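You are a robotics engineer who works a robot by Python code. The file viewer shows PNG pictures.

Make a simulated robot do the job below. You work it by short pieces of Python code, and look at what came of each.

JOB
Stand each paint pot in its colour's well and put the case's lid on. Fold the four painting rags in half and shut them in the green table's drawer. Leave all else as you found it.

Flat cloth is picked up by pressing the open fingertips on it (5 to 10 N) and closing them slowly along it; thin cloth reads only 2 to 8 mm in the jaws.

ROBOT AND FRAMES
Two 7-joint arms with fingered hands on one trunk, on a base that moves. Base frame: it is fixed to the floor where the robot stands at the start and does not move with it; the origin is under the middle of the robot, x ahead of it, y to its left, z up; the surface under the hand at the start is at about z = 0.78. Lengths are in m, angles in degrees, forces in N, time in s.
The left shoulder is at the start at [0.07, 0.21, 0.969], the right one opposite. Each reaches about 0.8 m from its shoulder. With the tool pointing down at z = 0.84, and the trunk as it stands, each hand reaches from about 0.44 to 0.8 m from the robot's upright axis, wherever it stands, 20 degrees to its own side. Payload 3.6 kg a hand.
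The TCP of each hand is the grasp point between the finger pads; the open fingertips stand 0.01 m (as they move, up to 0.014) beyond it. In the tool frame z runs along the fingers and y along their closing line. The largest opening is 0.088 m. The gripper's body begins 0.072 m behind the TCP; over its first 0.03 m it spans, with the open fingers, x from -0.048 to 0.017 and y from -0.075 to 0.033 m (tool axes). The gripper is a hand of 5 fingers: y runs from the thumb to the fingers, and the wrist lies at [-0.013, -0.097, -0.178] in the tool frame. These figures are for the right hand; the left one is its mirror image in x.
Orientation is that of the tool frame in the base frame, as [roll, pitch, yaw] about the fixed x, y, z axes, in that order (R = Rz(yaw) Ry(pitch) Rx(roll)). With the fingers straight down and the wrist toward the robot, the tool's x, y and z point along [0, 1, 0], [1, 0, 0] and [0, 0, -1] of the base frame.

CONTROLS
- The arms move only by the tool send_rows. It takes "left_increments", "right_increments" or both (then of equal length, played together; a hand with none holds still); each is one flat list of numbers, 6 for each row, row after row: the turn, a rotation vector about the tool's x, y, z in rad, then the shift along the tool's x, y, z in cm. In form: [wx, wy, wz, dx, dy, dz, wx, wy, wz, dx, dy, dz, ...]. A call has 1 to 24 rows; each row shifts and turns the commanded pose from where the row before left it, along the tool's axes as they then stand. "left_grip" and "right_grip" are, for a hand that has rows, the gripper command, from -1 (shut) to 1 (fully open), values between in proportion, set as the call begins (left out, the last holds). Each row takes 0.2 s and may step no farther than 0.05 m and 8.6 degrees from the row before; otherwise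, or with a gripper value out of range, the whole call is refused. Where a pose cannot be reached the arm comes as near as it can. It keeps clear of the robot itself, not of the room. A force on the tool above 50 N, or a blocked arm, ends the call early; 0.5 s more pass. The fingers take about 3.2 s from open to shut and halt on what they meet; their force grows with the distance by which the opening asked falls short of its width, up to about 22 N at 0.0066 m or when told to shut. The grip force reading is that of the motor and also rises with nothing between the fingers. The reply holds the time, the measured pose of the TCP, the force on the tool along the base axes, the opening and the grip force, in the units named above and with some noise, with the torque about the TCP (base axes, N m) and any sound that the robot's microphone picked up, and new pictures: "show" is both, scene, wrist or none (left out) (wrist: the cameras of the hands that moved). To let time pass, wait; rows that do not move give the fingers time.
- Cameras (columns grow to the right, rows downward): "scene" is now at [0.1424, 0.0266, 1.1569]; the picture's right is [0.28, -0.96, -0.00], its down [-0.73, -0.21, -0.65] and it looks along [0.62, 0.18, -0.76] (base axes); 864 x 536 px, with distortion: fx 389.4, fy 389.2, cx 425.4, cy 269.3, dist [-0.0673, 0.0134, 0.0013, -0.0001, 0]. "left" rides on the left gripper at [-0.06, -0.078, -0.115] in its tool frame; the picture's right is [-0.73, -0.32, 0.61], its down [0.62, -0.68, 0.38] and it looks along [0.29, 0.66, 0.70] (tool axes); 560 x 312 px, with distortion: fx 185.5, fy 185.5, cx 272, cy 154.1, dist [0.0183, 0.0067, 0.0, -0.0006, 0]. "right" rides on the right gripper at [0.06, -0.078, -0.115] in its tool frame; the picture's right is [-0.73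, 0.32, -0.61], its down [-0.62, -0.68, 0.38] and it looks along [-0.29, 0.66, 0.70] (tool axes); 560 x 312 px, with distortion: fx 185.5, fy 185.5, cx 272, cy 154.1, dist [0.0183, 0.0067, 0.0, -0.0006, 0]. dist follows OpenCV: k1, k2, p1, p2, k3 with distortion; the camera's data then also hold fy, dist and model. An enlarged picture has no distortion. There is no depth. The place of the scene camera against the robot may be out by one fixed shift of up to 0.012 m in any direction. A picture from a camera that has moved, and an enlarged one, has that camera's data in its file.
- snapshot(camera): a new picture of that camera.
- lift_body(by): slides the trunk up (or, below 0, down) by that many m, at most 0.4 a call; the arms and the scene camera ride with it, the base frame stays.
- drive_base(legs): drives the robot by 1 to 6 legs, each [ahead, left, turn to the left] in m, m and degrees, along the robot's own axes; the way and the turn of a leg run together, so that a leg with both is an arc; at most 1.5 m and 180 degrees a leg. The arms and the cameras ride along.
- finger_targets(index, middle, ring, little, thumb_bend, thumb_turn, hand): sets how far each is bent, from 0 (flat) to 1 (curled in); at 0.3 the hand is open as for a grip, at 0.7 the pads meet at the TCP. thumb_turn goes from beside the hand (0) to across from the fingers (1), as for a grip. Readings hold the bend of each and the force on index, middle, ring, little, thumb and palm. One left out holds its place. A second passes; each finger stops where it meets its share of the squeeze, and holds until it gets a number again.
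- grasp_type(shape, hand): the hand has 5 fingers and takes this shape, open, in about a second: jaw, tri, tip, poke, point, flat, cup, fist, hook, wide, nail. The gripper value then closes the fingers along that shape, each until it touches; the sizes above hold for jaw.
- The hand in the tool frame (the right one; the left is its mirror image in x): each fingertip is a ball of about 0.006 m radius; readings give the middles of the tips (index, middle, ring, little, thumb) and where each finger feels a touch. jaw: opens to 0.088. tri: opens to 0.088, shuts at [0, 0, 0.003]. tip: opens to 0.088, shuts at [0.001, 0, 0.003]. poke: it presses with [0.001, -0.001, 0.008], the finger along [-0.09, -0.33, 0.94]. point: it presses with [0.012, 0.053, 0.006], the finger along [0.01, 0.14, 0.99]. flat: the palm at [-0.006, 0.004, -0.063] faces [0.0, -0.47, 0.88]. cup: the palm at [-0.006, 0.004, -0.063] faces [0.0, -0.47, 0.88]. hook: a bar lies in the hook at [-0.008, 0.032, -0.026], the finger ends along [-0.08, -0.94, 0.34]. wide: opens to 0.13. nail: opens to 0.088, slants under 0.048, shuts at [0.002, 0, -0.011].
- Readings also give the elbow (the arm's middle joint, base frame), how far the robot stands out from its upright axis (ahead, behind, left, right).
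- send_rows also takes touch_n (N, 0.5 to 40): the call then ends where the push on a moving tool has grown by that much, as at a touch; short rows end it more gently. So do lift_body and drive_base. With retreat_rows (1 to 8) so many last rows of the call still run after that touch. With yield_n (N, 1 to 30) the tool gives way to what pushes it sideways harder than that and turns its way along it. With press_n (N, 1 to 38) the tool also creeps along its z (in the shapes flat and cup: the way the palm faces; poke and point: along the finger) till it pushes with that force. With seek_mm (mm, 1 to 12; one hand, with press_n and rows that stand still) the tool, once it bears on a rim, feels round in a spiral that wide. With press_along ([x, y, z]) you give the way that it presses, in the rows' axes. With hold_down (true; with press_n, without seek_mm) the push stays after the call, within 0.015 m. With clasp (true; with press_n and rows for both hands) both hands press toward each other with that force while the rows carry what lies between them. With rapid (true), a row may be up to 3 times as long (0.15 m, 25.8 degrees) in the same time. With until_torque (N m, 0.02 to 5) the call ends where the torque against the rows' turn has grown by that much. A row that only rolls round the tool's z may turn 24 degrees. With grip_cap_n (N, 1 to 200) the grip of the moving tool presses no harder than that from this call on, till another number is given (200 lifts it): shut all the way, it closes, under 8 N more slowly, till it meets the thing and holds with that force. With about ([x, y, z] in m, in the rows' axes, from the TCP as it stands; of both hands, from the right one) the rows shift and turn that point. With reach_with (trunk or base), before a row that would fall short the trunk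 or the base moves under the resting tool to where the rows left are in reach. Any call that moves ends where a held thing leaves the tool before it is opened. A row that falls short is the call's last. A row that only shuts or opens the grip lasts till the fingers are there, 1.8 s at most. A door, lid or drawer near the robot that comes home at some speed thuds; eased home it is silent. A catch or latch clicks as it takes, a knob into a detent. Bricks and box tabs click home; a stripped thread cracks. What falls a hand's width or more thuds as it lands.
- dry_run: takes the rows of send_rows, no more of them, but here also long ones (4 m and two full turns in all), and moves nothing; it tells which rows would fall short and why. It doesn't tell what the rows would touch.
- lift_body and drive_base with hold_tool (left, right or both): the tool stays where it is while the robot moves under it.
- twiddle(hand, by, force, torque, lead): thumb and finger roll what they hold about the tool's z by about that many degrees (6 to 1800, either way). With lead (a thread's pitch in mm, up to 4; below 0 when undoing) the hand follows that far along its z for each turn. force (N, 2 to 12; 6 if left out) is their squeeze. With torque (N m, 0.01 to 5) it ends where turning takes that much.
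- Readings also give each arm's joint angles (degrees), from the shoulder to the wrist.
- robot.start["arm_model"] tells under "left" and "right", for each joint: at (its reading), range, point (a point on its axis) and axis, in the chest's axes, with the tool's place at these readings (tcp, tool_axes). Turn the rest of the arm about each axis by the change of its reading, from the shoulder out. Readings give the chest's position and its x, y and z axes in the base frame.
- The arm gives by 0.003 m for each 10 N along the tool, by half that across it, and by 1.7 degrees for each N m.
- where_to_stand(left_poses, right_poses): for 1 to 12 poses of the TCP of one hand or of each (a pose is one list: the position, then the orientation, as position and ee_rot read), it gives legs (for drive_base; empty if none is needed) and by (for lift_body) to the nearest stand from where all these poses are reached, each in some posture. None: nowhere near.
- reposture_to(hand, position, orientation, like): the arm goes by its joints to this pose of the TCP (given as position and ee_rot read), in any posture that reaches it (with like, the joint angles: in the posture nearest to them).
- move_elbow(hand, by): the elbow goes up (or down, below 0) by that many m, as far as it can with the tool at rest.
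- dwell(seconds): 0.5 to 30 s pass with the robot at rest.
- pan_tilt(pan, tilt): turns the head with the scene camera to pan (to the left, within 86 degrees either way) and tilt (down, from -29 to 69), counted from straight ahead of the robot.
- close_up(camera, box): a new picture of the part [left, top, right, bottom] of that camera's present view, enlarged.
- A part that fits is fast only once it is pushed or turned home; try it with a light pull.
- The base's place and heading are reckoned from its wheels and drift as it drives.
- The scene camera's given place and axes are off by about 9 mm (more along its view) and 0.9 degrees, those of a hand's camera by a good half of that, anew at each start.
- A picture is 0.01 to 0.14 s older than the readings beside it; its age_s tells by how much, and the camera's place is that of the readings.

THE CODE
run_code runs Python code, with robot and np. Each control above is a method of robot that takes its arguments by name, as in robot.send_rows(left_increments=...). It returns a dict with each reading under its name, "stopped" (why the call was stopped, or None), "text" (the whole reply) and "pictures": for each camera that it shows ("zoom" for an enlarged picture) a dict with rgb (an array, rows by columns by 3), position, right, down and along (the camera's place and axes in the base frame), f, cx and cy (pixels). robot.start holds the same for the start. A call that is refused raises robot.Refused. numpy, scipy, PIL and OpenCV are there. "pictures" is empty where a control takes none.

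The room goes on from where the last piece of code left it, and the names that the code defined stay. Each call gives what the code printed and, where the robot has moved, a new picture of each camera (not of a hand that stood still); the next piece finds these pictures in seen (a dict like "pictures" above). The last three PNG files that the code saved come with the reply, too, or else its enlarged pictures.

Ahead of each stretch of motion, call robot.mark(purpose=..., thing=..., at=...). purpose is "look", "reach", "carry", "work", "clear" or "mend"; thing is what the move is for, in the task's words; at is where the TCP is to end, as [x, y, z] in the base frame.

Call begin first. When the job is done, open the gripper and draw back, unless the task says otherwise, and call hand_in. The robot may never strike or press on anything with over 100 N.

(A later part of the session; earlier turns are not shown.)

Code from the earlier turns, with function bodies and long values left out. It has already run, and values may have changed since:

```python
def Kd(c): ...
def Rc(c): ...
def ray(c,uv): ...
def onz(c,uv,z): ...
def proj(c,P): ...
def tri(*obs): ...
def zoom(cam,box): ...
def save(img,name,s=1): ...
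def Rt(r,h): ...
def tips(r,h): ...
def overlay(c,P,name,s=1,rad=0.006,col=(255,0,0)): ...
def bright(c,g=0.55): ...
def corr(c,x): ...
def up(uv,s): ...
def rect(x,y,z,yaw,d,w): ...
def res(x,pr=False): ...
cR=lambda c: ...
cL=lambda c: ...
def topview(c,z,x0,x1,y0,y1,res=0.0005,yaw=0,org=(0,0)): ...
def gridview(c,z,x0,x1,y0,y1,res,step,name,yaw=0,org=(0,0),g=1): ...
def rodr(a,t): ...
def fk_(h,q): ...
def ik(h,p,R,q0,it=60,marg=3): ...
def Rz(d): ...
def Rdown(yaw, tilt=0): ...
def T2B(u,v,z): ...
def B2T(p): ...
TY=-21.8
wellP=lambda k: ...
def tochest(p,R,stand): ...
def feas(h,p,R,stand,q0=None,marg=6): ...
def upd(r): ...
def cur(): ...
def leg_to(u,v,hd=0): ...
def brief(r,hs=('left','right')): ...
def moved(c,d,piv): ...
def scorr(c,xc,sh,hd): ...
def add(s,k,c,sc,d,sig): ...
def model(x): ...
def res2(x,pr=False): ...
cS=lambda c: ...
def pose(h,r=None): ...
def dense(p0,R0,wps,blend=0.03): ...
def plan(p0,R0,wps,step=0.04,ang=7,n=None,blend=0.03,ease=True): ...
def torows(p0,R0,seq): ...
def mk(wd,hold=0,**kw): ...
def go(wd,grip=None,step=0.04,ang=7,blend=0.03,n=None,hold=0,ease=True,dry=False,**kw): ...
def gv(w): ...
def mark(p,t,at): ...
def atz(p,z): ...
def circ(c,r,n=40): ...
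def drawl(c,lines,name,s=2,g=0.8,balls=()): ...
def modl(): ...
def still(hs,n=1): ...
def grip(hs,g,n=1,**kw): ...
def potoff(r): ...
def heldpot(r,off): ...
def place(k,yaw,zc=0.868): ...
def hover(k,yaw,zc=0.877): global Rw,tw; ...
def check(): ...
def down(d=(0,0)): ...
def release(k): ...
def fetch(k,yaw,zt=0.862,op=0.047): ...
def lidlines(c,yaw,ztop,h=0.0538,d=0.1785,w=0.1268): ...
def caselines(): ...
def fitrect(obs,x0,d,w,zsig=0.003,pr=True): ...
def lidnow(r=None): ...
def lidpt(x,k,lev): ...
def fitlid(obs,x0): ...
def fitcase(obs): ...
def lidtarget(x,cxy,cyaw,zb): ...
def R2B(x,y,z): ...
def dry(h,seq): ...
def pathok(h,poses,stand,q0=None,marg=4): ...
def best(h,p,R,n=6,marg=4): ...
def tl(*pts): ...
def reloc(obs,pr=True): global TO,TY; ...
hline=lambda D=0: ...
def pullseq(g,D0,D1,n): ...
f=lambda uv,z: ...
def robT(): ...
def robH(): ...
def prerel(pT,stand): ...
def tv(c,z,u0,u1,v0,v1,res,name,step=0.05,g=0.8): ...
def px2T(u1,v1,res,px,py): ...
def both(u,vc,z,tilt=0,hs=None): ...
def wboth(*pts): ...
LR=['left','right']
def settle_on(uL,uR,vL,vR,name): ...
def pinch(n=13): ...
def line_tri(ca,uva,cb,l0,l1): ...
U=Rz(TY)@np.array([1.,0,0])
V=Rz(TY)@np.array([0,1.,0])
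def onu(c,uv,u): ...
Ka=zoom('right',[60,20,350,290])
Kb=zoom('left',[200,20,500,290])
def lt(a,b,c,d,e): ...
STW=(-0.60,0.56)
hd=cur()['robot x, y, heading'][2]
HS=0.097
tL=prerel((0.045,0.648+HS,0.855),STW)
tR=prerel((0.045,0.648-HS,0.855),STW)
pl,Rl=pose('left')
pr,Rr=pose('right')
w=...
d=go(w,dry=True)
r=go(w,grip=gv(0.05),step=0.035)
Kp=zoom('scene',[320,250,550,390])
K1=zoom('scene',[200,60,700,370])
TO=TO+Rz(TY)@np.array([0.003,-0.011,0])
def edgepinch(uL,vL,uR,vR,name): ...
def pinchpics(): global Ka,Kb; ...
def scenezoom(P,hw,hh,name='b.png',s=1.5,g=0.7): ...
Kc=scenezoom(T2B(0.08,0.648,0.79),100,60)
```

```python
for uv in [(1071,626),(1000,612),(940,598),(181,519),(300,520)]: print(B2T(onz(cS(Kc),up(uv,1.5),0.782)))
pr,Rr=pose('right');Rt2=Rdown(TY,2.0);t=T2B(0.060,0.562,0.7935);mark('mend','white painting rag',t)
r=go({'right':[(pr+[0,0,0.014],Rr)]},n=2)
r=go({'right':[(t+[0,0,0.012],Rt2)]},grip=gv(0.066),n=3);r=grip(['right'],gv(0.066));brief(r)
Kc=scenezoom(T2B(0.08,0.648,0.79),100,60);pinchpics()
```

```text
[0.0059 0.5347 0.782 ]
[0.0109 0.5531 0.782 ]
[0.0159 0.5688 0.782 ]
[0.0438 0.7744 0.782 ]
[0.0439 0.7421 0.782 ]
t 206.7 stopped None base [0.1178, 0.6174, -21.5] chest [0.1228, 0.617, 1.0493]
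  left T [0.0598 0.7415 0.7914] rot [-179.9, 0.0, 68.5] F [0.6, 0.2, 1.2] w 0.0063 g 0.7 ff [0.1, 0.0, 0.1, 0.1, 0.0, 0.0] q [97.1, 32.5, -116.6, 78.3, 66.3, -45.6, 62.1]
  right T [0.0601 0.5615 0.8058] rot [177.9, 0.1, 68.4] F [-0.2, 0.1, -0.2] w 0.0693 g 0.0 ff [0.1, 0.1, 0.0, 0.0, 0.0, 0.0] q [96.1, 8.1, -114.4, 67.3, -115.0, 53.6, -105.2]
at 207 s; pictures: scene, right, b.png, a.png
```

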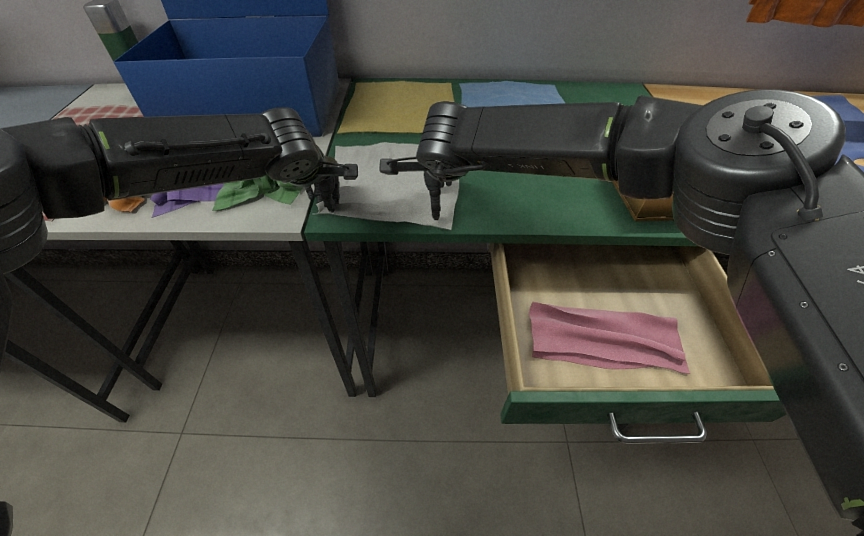

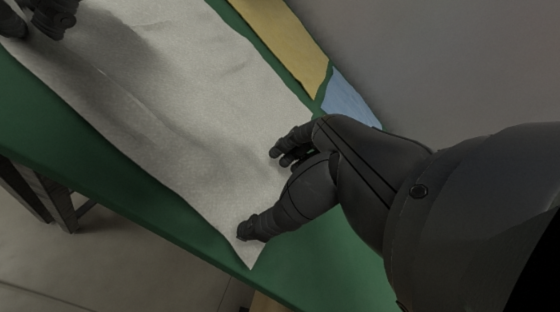

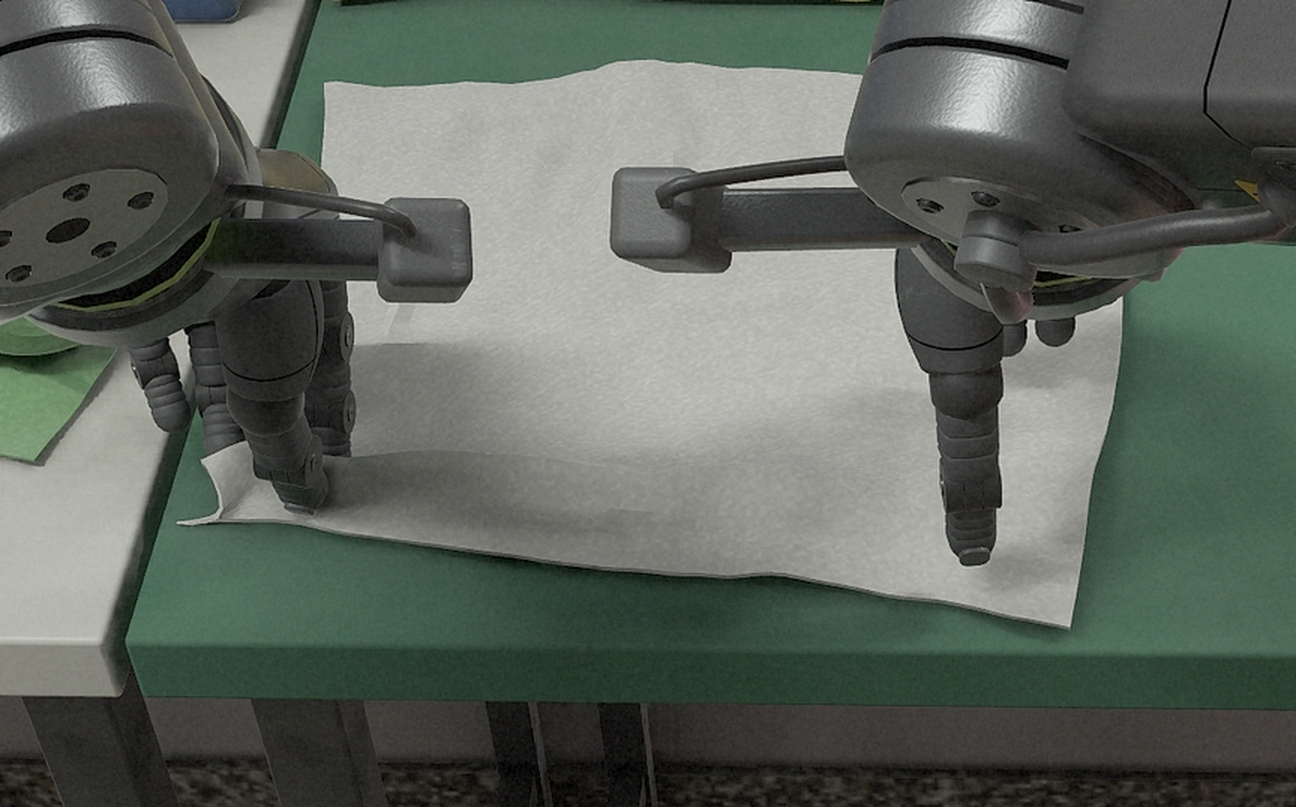

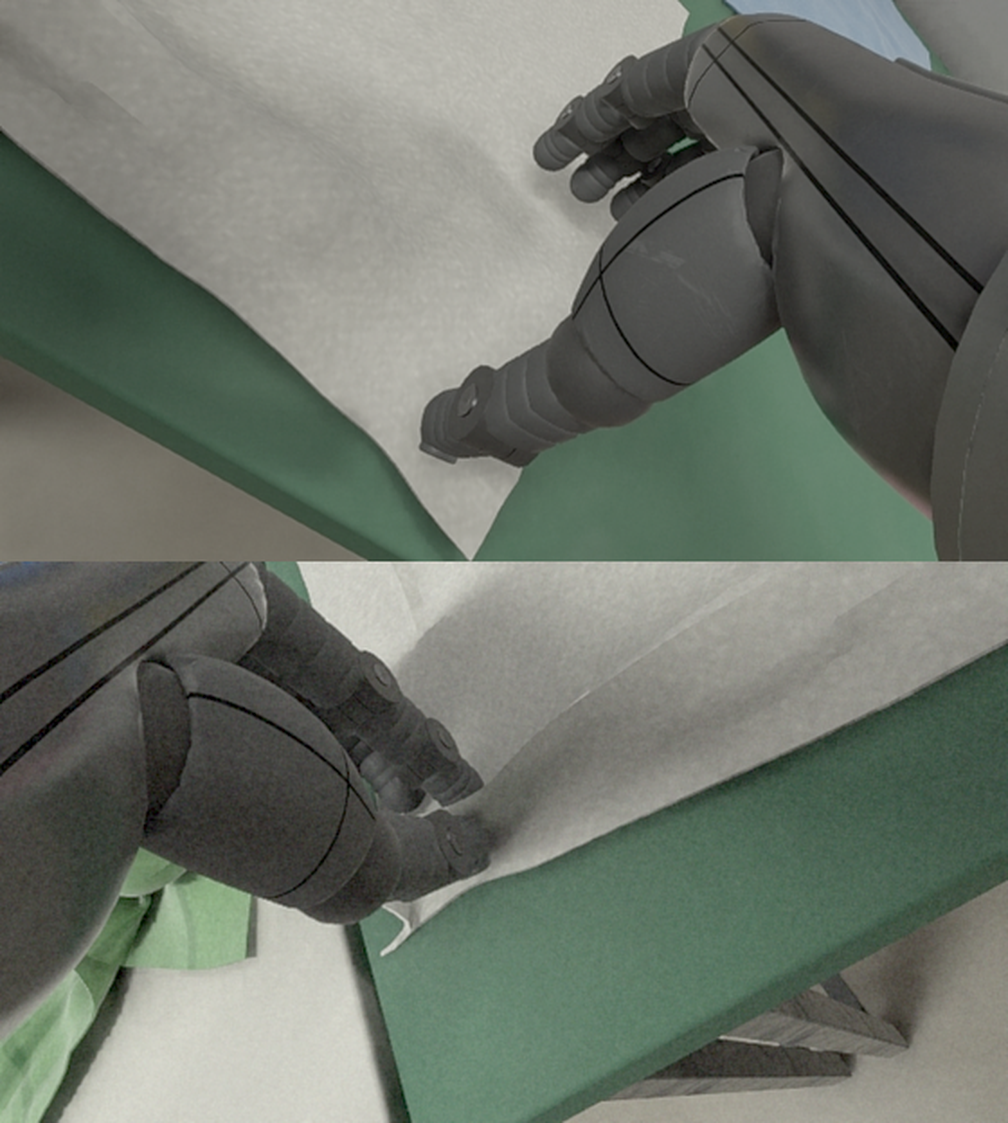

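```python
mark('work','white painting rag',t-[0,0,0.003])
pr,Rr=pose('right')
r=upd(robot.send_rows(right_increments=torows(pr,Rr,plan(pr,Rr,[(t+U*0.001,Rt2)],n=2)),left_increments=[0.]*12,left_grip=-1));brief(r)
r=upd(robot.send_rows(**still(['right'],5),press_n=8));brief(r,['right']);print(Rz(TY).T@np.array(r['right_ft_torque']),r['right_fingertips'])
r=upd(robot.send_rows(**still(['right'],1),right_grip=gv(0.024),press_n=8));brief(r);print(r['right_fingertips'],r['left_fingertips'])
Kc=scenezoom(T2B(0.08,0.648,0.79),100,60);pinchpics()
```

```text
t 207.8 stopped None base [0.1178, 0.6174, -21.5] chest [0.1226, 0.6168, 1.0493]
  left T [0.0597 0.7411 0.7917] rot [-179.9, 0.0, 68.5] F [-0.3, 0.0, 1.1] w 0.0021 g 19.7 ff [0.0, 0.0, 0.0, 0.0, 0.0, 0.0] q [97.1, 32.5, -116.6, 78.3, 66.3, -45.6, 62.1]
  right T [0.0603 0.5624 0.7934] rot [177.9, 0.1, 68.4] F [0.1, -0.2, 0.6] w 0.0693 g 0.1 ff [0.0, 0.1, 0.0, 0.0, 0.0, 0.0] q [94.7, 7.5, -114.9, 66.3, -116.0, 52.8, -104.6]
t 209.5 stopped None base [0.1178, 0.6174, -21.5] chest [0.1219, 0.6171, 1.0494]
  right T [0.0607 0.5618 0.7905] rot [178.3, 0.1, 68.4] F [0.0, -0.2, 6.9] w 0.0672 g 0.0 ff [0.1, 0.1, 0.1, 0.1, 0.0, 0.0] q [94.2, 7.3, -114.8, 65.4, -115.5, 52.5, -105.3]
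[0.0494 0.3099 0.    ] [[0.0048, 0.0388, 0.0034], [-0.0098, 0.0382, 0.0044], [-0.023, 0.0389, 0.0012], [-0.0359, 0.0402, -0.0116], [-0.0002, -0.0419, 0.0024]]
t 211.0 stopped None base [0.1178, 0.6174, -21.5] chest [0.1214, 0.6174, 1.0494]
  left T [0.0591 0.7416 0.7917] rot [-180.0, 0.0, 68.5] F [-0.4, -0.5, 0.8] w 0.0004 g 19.8 ff [0.1, 0.1, 0.0, 0.0, 0.0, 0.0] q [97.0, 32.4, -116.6, 78.0, 66.4, -45.5, 61.9]
  right T [0.0601 0.5627 0.7908] rot [178.3, 0.1, 68.4] F [-2.7, 1.3, 8.6] w 0.0342 g 0.6 ff [0.0, 0.0, 0.1, 0.0, 0.0, 0.0] q [94.2, 7.1, -114.8, 65.3, -115.5, 52.6, -105.3]
[[0.0051, 0.0186, 0.0028], [-0.0086, 0.0177, 0.004], [-0.0237, 0.0179, 0.0011], [-0.0354, 0.0202, -0.0097], [-0.0012, -0.0307, 0.0023]] [[-0.0048, 0.005, 0.0042], [0.009, 0.0086, 0.0006], [0.0228, 0.0016, -0.0005], [0.0355, 0.0027, -0.0103], [0.0009, -0.0031, 0.0016]]
at 211 s; pictures: scene, right, left, b.png, a.png
```

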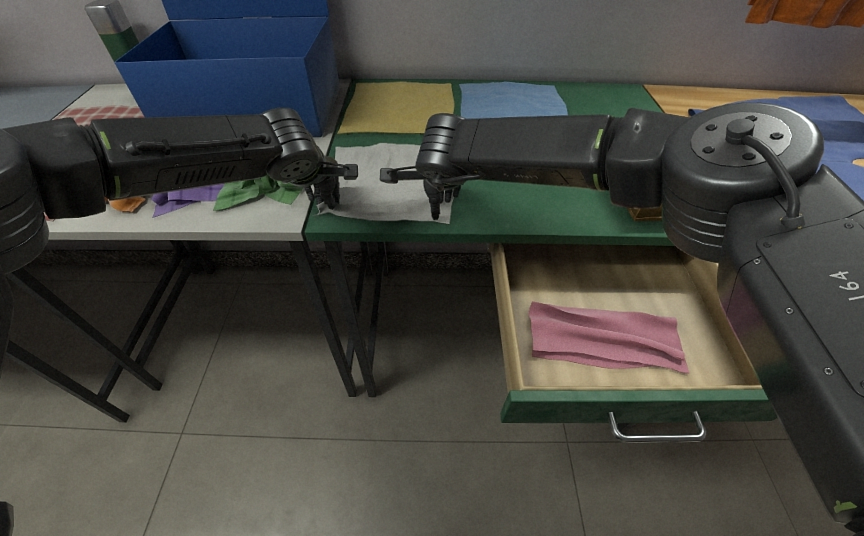

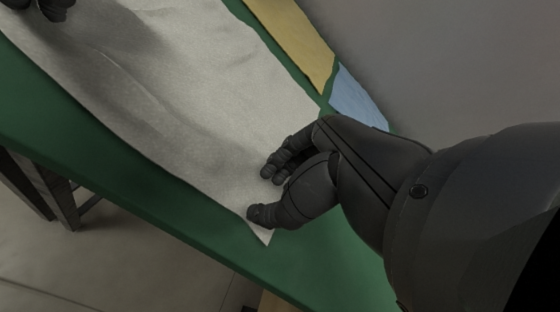

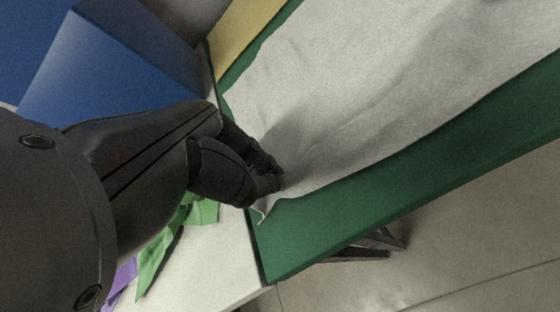

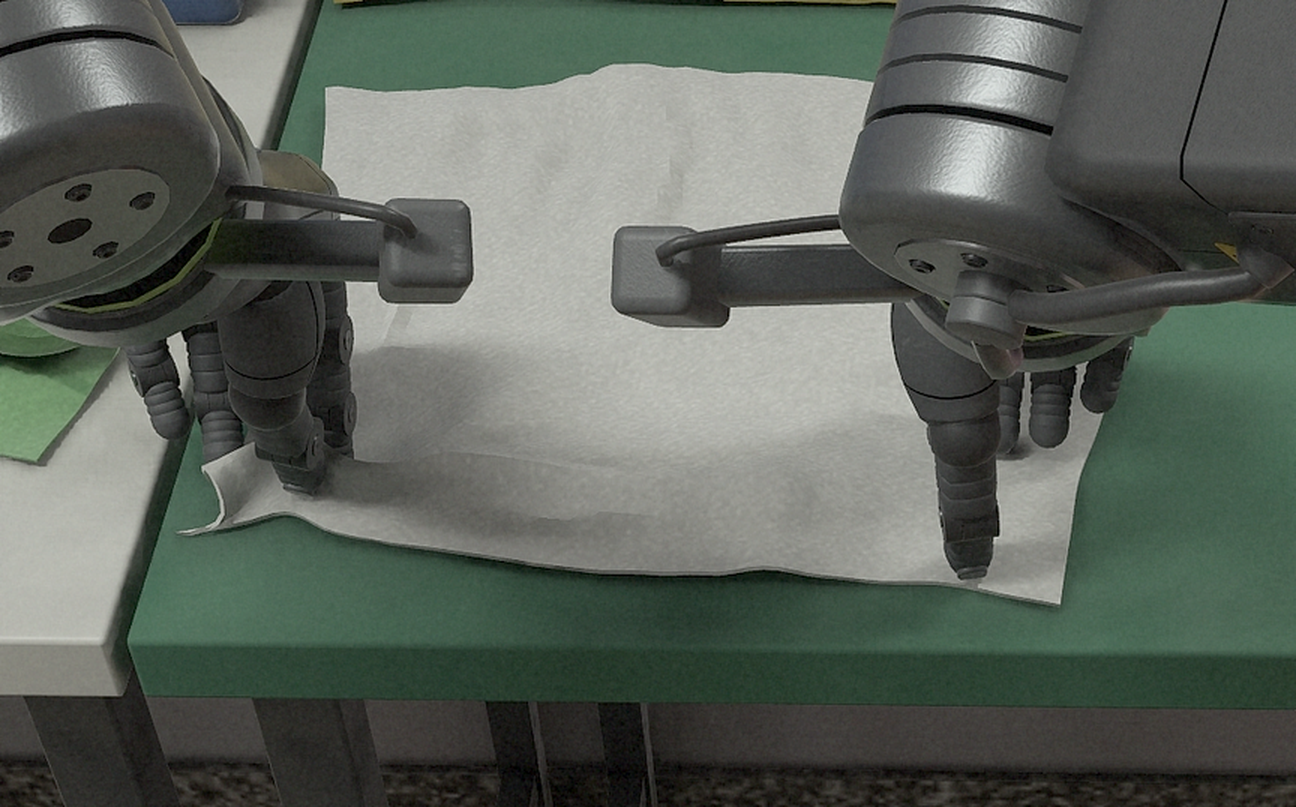

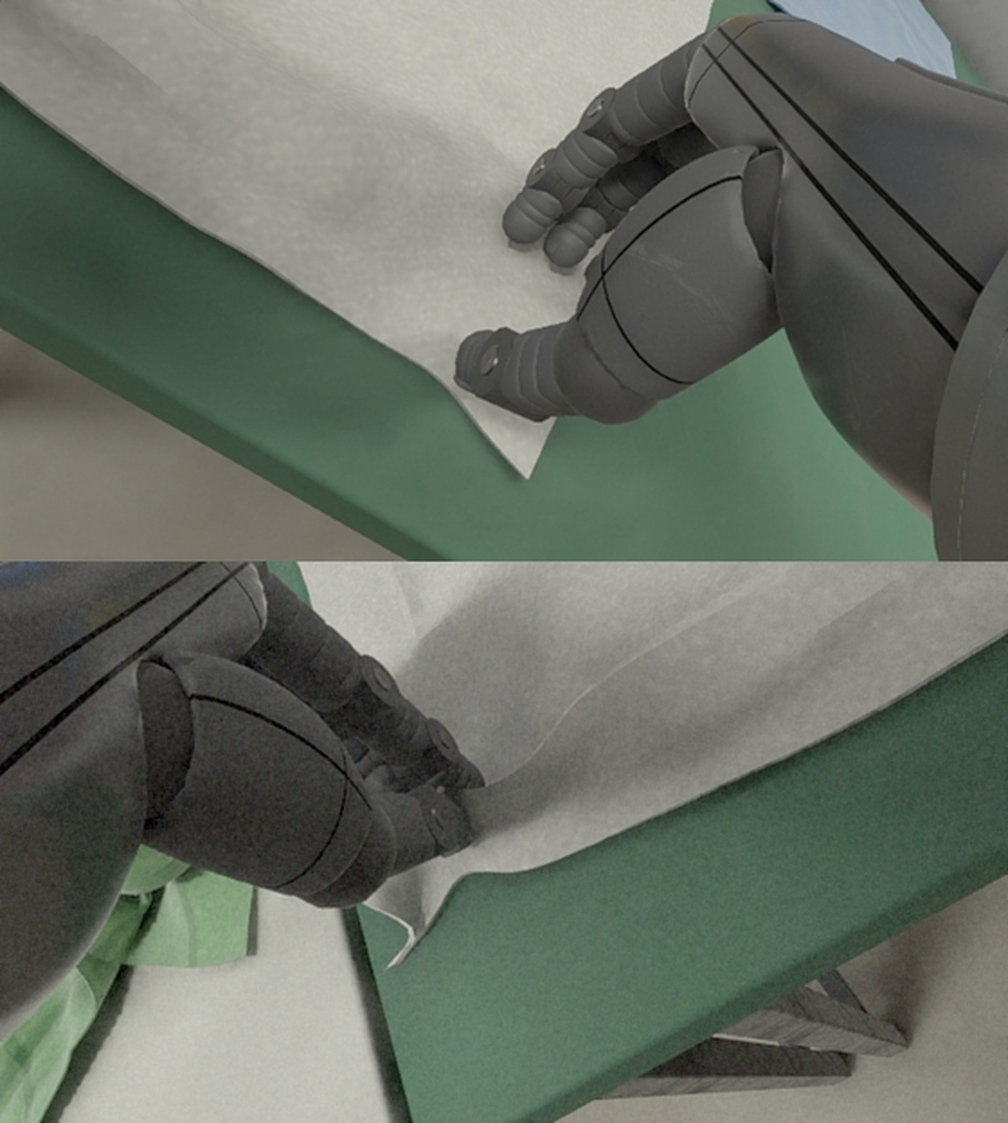

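```python
r=cur();brief(r);print(r['right_fingertips'],r['left_fingertips']);print({k:r[k] for k in r if 'torque' in k or 'touch' in k})
pinchpics()
S=robot.snapshot(camera='scene')['pictures']['scene'];save(bright(S,0.8)['rgb'],'b.png',1.5)
Rr=robot.snapshot(camera='right')['pictures']['right'];Ll=robot.snapshot(camera='left')['pictures']['left']
save(np.vstack([bright(Rr,0.7)['rgb'],bright(Ll,0.7)['rgb']]),'c.png',2)
```

```text
t 211.0 stopped None base [0.1178, 0.6174, -21.5] chest [0.1214, 0.6174, 1.0494]
  left T [0.0591 0.7416 0.7917] rot [-180.0, 0.0, 68.5] F [-0.4, -0.5, 0.8] w 0.0004 g 19.8 ff [0.1, 0.1, 0.0, 0.0, 0.0, 0.0] q [97.0, 32.4, -116.6, 78.0, 66.4, -45.5, 61.9]
  right T [0.0601 0.5627 0.7908] rot [178.3, 0.1, 68.4] F [-2.7, 1.3, 8.6] w 0.0342 g 0.6 ff [0.0, 0.0, 0.1, 0.0, 0.0, 0.0] q [94.2, 7.1, -114.8, 65.3, -115.5, 52.6, -105.3]
[[0.0051, 0.0186, 0.0028], [-0.0086, 0.0177, 0.004], [-0.0237, 0.0179, 0.0011], [-0.0354, 0.0202, -0.0097], [-0.0012, -0.0307, 0.0023]] [[-0.0048, 0.005, 0.0042], [0.009, 0.0086, 0.0006], [0.0228, 0.0016, -0.0005], [0.0355, 0.0027, -0.0103], [0.0009, -0.0031, 0.0016]]
{'left_ft_torque': [0.07, -0.01, 0.02], 'right_ft_torque': [0.13, 0.33, -0.05]}
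at 211 s; pictures: a.png, b.png, c.png
```

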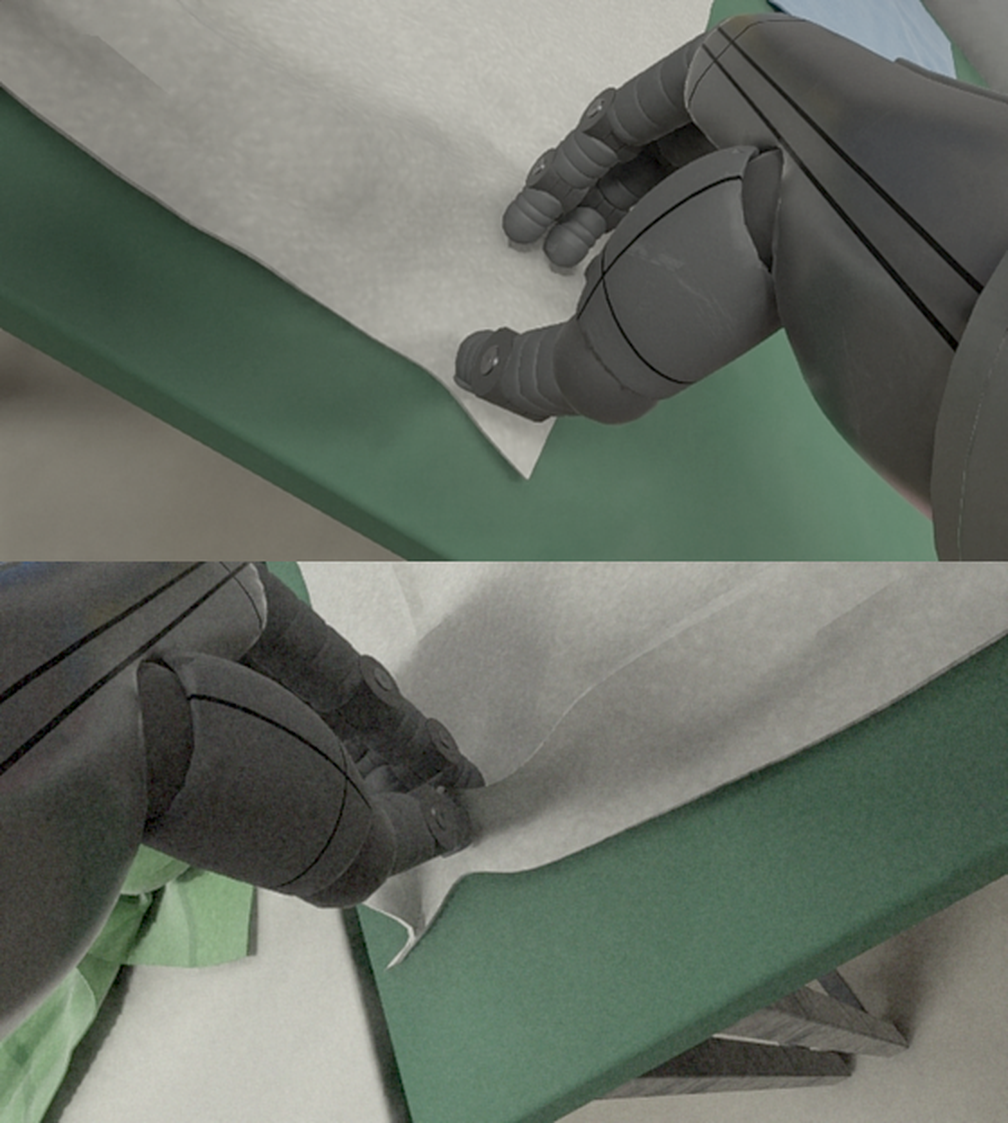

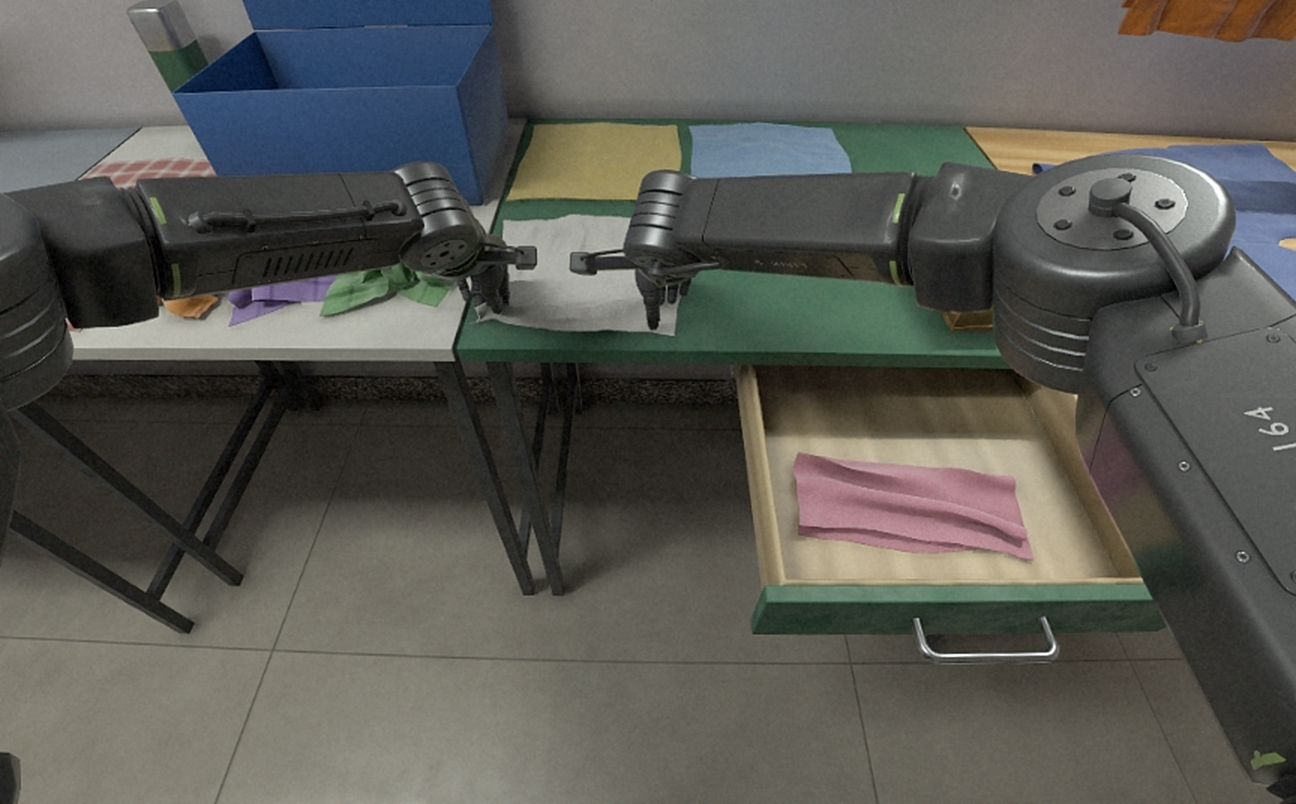

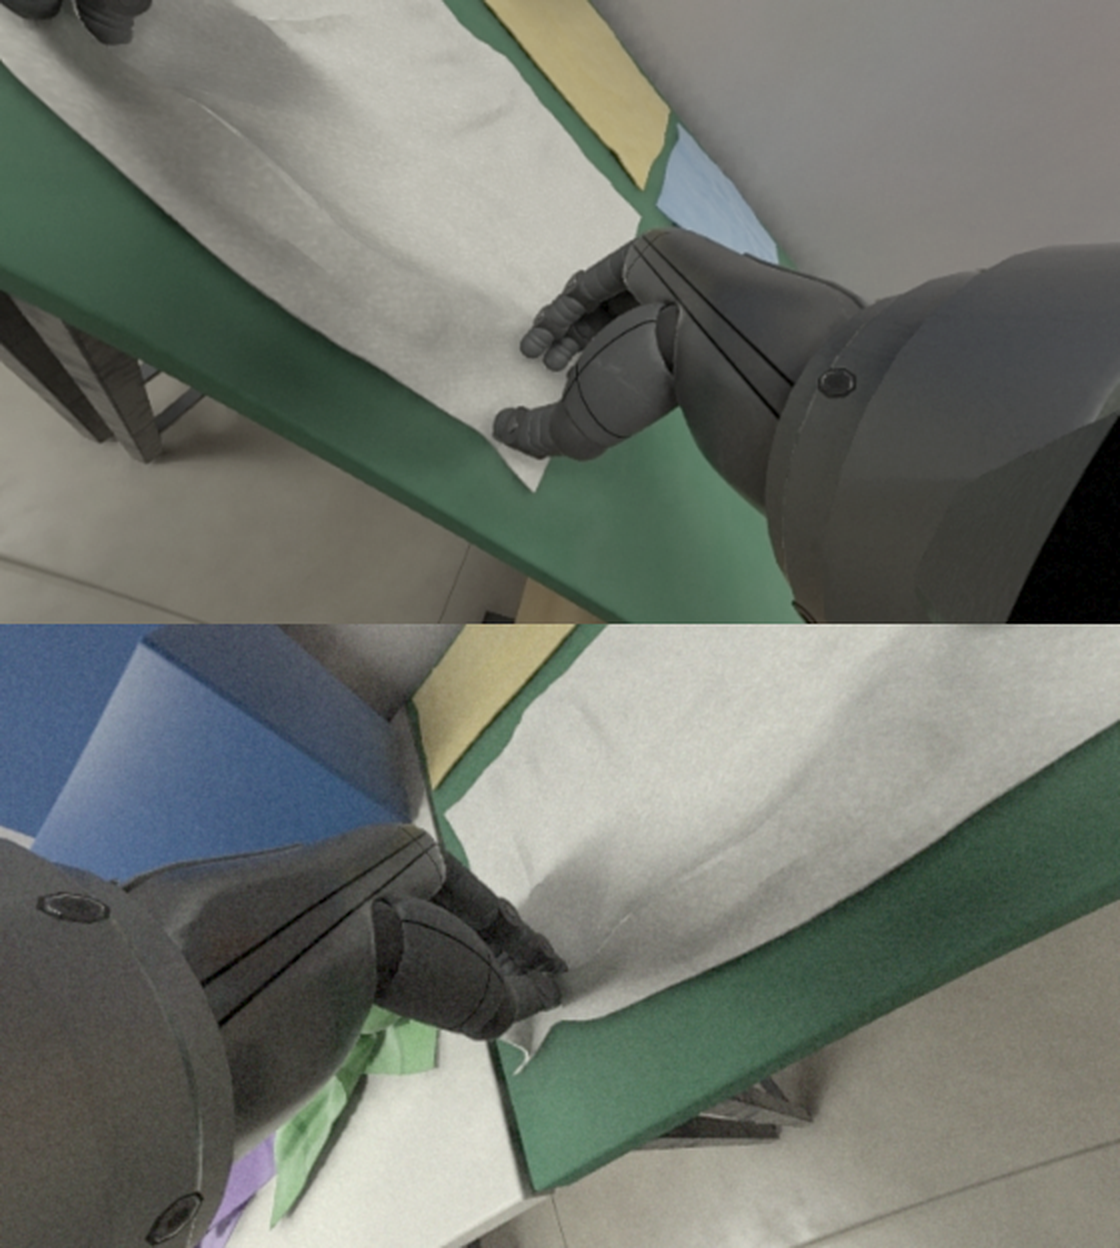

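```python
tR=T2B(0.064,0.563,0.7925);mark('mend','white painting rag',tR)
r=go({'right':[(tR+[0,0,0.004],Rdown(TY,0.6))]},grip=gv(0.06),n=2,hold=3)
r=upd(robot.send_rows(**still(['right'],6),press_n=8));brief(r,['right'])
def tq(r,h):
    t=np.array(r[h+'_ft_torque']);F=np.array(r[h+'_wrist_force']);return 'Tv %.3f Tu %.3f Fu %.1f Fv %.1f Fz %.1f'%(t@V,t@U,F@U,F@V,F[2])
print(tq(r,'right'),r['right_fingertips']);print(r['text'][-900:])
pinchpics()
```

```text
t 214.2 stopped None base [0.1178, 0.6174, -21.5] chest [0.1217, 0.6175, 1.0493]
  right T [0.0649 0.5627 0.7896] rot [178.9, -0.3, 68.3] F [-0.1, 0.2, 8.1] w 0.0594 g 0.0 ff [0.0, 0.0, 0.1, 0.1, 3.9, 0.0] q [93.5, 6.7, -114.3, 63.0, -114.0, 52.0, -107.5]
Tv 0.004 Tu 0.009 Fu -0.2 Fv 0.1 Fz 8.1 [[0.0046, 0.0356, 0.0042], [-0.0087, 0.0364, 0.0025], [-0.0235, 0.0365, 0.0001], [-0.0346, 0.036, -0.0105], [-0.0004, -0.037, 0.0022]]
1]
right_mean force: [0.29, -0.28, 6.55]
right_ft_torque: [0.01, 0.0, -0.05]
right_grip_width: 0.0594
right_grasp_force: 0.0
right_shape: jaw
right_bend: [0.43, 0.43, 0.43, 0.44, 0.44, 0.99]
right_finger forces: [0.0, 0.0, 0.1, 0.1, 3.9, 0.0]
right_fingertips: [[0.0046, 0.0356, 0.0042], [-0.0087, 0.0364, 0.0025], [-0.0235, 0.0365, 0.0001], [-0.0346, 0.036, -0.0105], [-0.0004, -0.037, 0.0022]]
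right_touch: [-, -, -, -, [0.003, -0.041, 0.0091]]
right_joint angles: [93.5, 6.7, -114.3, 63.0, -114.0, 52.0, -107.5]
right_elbow: [0.389, 0.274, 1.057]
right joints allow a turn about the tool's z of: [50.0, -30.0]
trunk travel left (down, up): [-0.585, 0.355]
robot x, y, heading: [0.1178, 0.6174, -21.5]
stands out: [0.73, 0.27, 0.43, 0.3]
chest position: [0.1217, 0.6175, 1.0493]
chest axes: [[0.9293, -0.3693, -0.0025], [0.3693, 0.9293, -0.0007], [0.0026, -0.0003, 1.0]]
head pan, tilt: [0.0, 49.0]
at 214 s; pictures: scene, right, a.png
```

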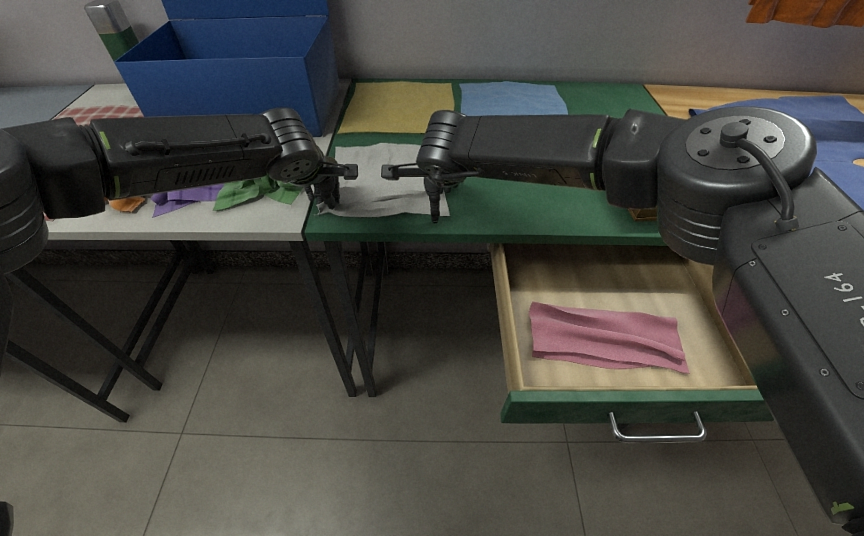

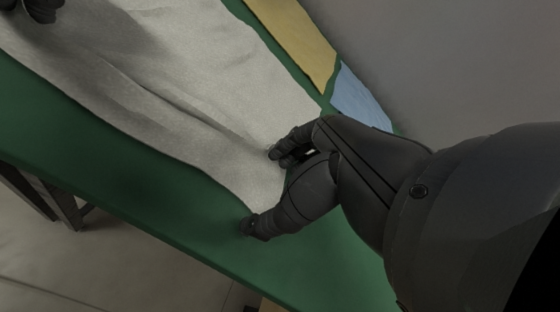

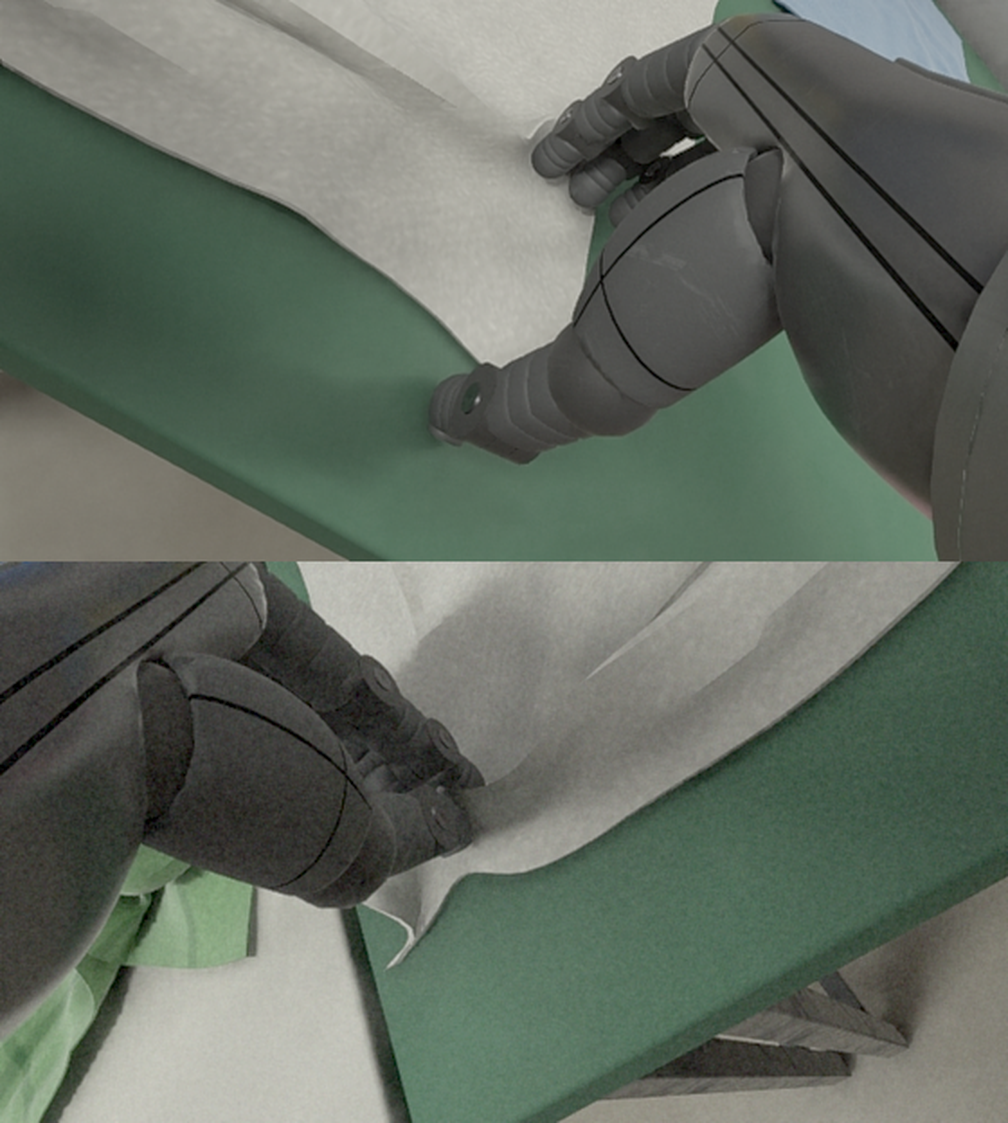

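```python
c=cR(Ka);s=1008/Ka['rgb'].shape[1];print(Ka['rgb'].shape,s)
for uv in [(478,362),(400,285),(300,212),(150,137),(0,65),(590,255),(595,210),(712,25)]:
    print(uv,B2T(onz(c,up(uv,s),0.781)))
print([B2T(p) for p in tips(cur(),'right')])
K=zoom('scene',[290,120,490,250]);save(bright(K,0.7)['rgb'],'b.png',1.6)
tv(cR(robot.snapshot(camera='right')['pictures']['right']),0.781,-0.02,0.32,0.48,0.82,0.0004,'c.png')
```

```text
(312, 560, 3) 1.8
(478, 362) [0.0426 0.56   0.781 ]
(400, 285) [0.0467 0.5852 0.781 ]
(300, 212) [0.0469 0.612  0.781 ]
(150, 137) [0.0414 0.6426 0.781 ]
(0, 65) [0.0363 0.6676 0.781 ]
(590, 255) [0.0887 0.5407 0.781 ]
(595, 210) [0.1035 0.5441 0.781 ]
(712, 25) [0.2382 0.5187 0.781 ]
[array([0.1006, 0.5672, 0.7861]), array([0.1013, 0.5539, 0.7878]), array([0.1013, 0.5391, 0.7901]), array([0.1006, 0.5279, 0.8006]), array([0.0279, 0.5624, 0.7867])]
at 214 s; pictures: b.png, c.png
```

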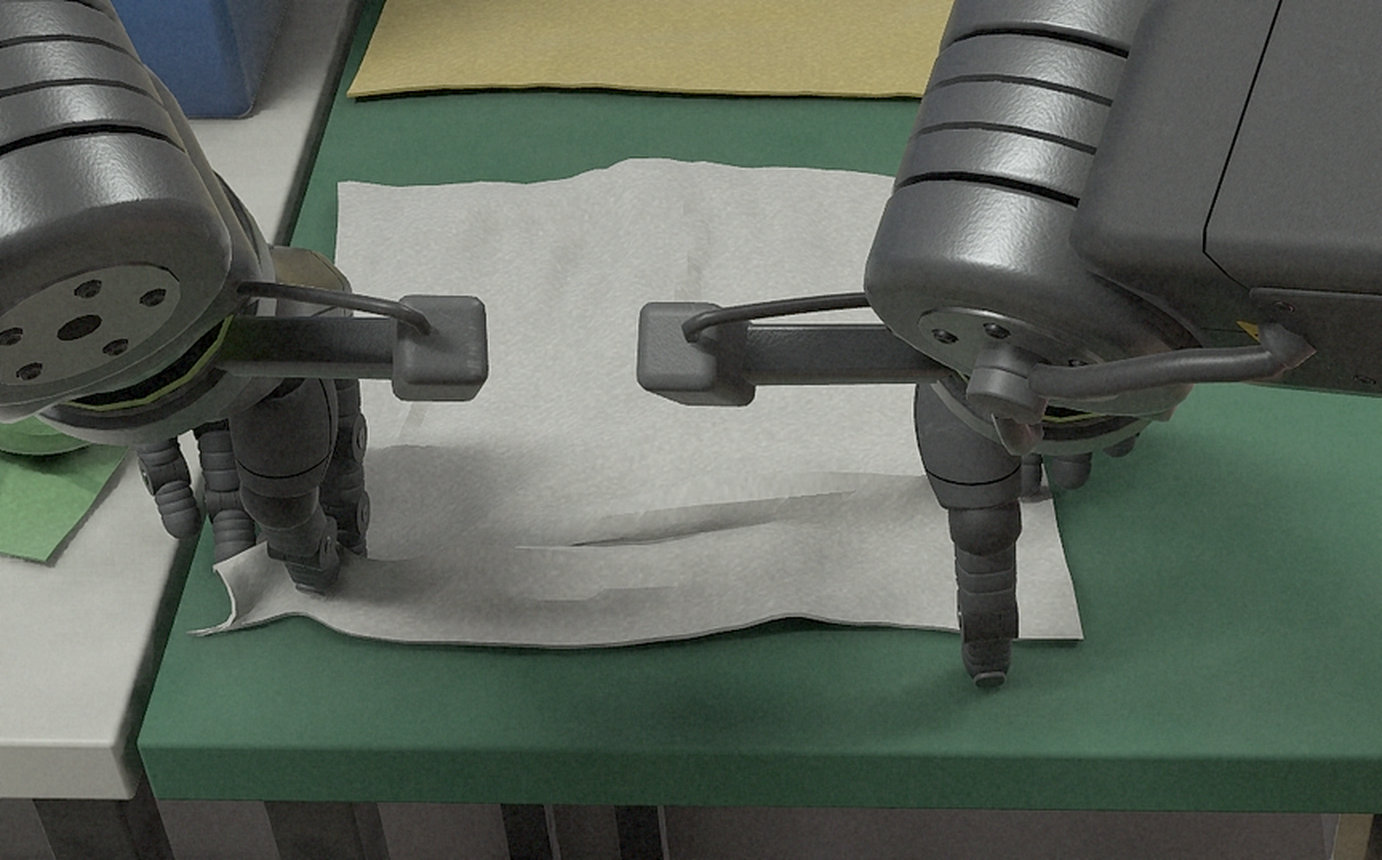

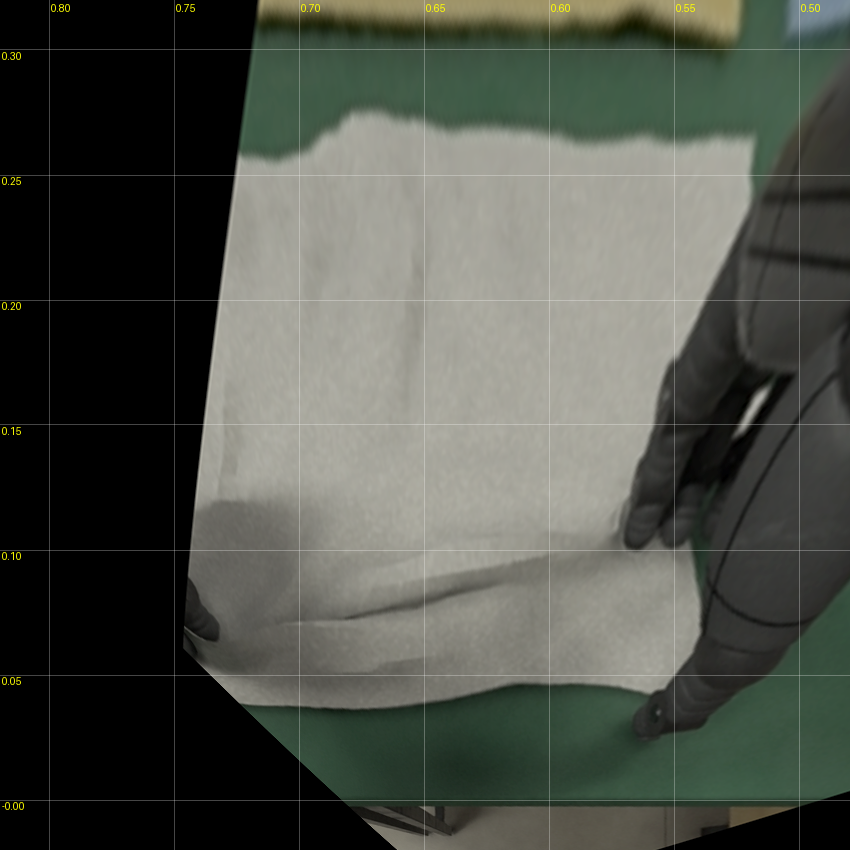

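```python
mark('work','white painting rag',tR-[0,0,0.003])
r=upd(robot.send_rows(**still(['right'],2),right_grip=gv(0.015),press_n=6));brief(r,['right'])
print(tq(r,'right'),r['right_fingertips'])
pinchpics();K=zoom('scene',[290,120,490,250]);save(bright(K,0.7)['rgb'],'b.png',1.3)
```

```text
t 216.3 stopped None base [0.1178, 0.6174, -21.5] chest [0.1221, 0.6172, 1.0494]
  right T [0.0646 0.5626 0.7897] rot [178.9, -0.4, 68.4] F [-0.9, -0.1, 4.6] w 0.0145 g 8.5 ff [0.0, 0.0, 0.1, 0.0, 0.0, 0.0] q [93.6, 6.8, -114.3, 63.3, -114.1, 52.0, -107.3]
Tv -0.080 Tu -0.011 Fu -0.8 Fv -0.4 Fz 4.6 [[0.0033, 0.0062, 0.003], [-0.0095, 0.0174, 0.0009], [-0.0232, 0.0098, -0.0003], [-0.0363, 0.0113, -0.0098], [-0.0019, -0.0047, -0.0012]]
at 216 s; pictures: scene, right, a.png, b.png
```

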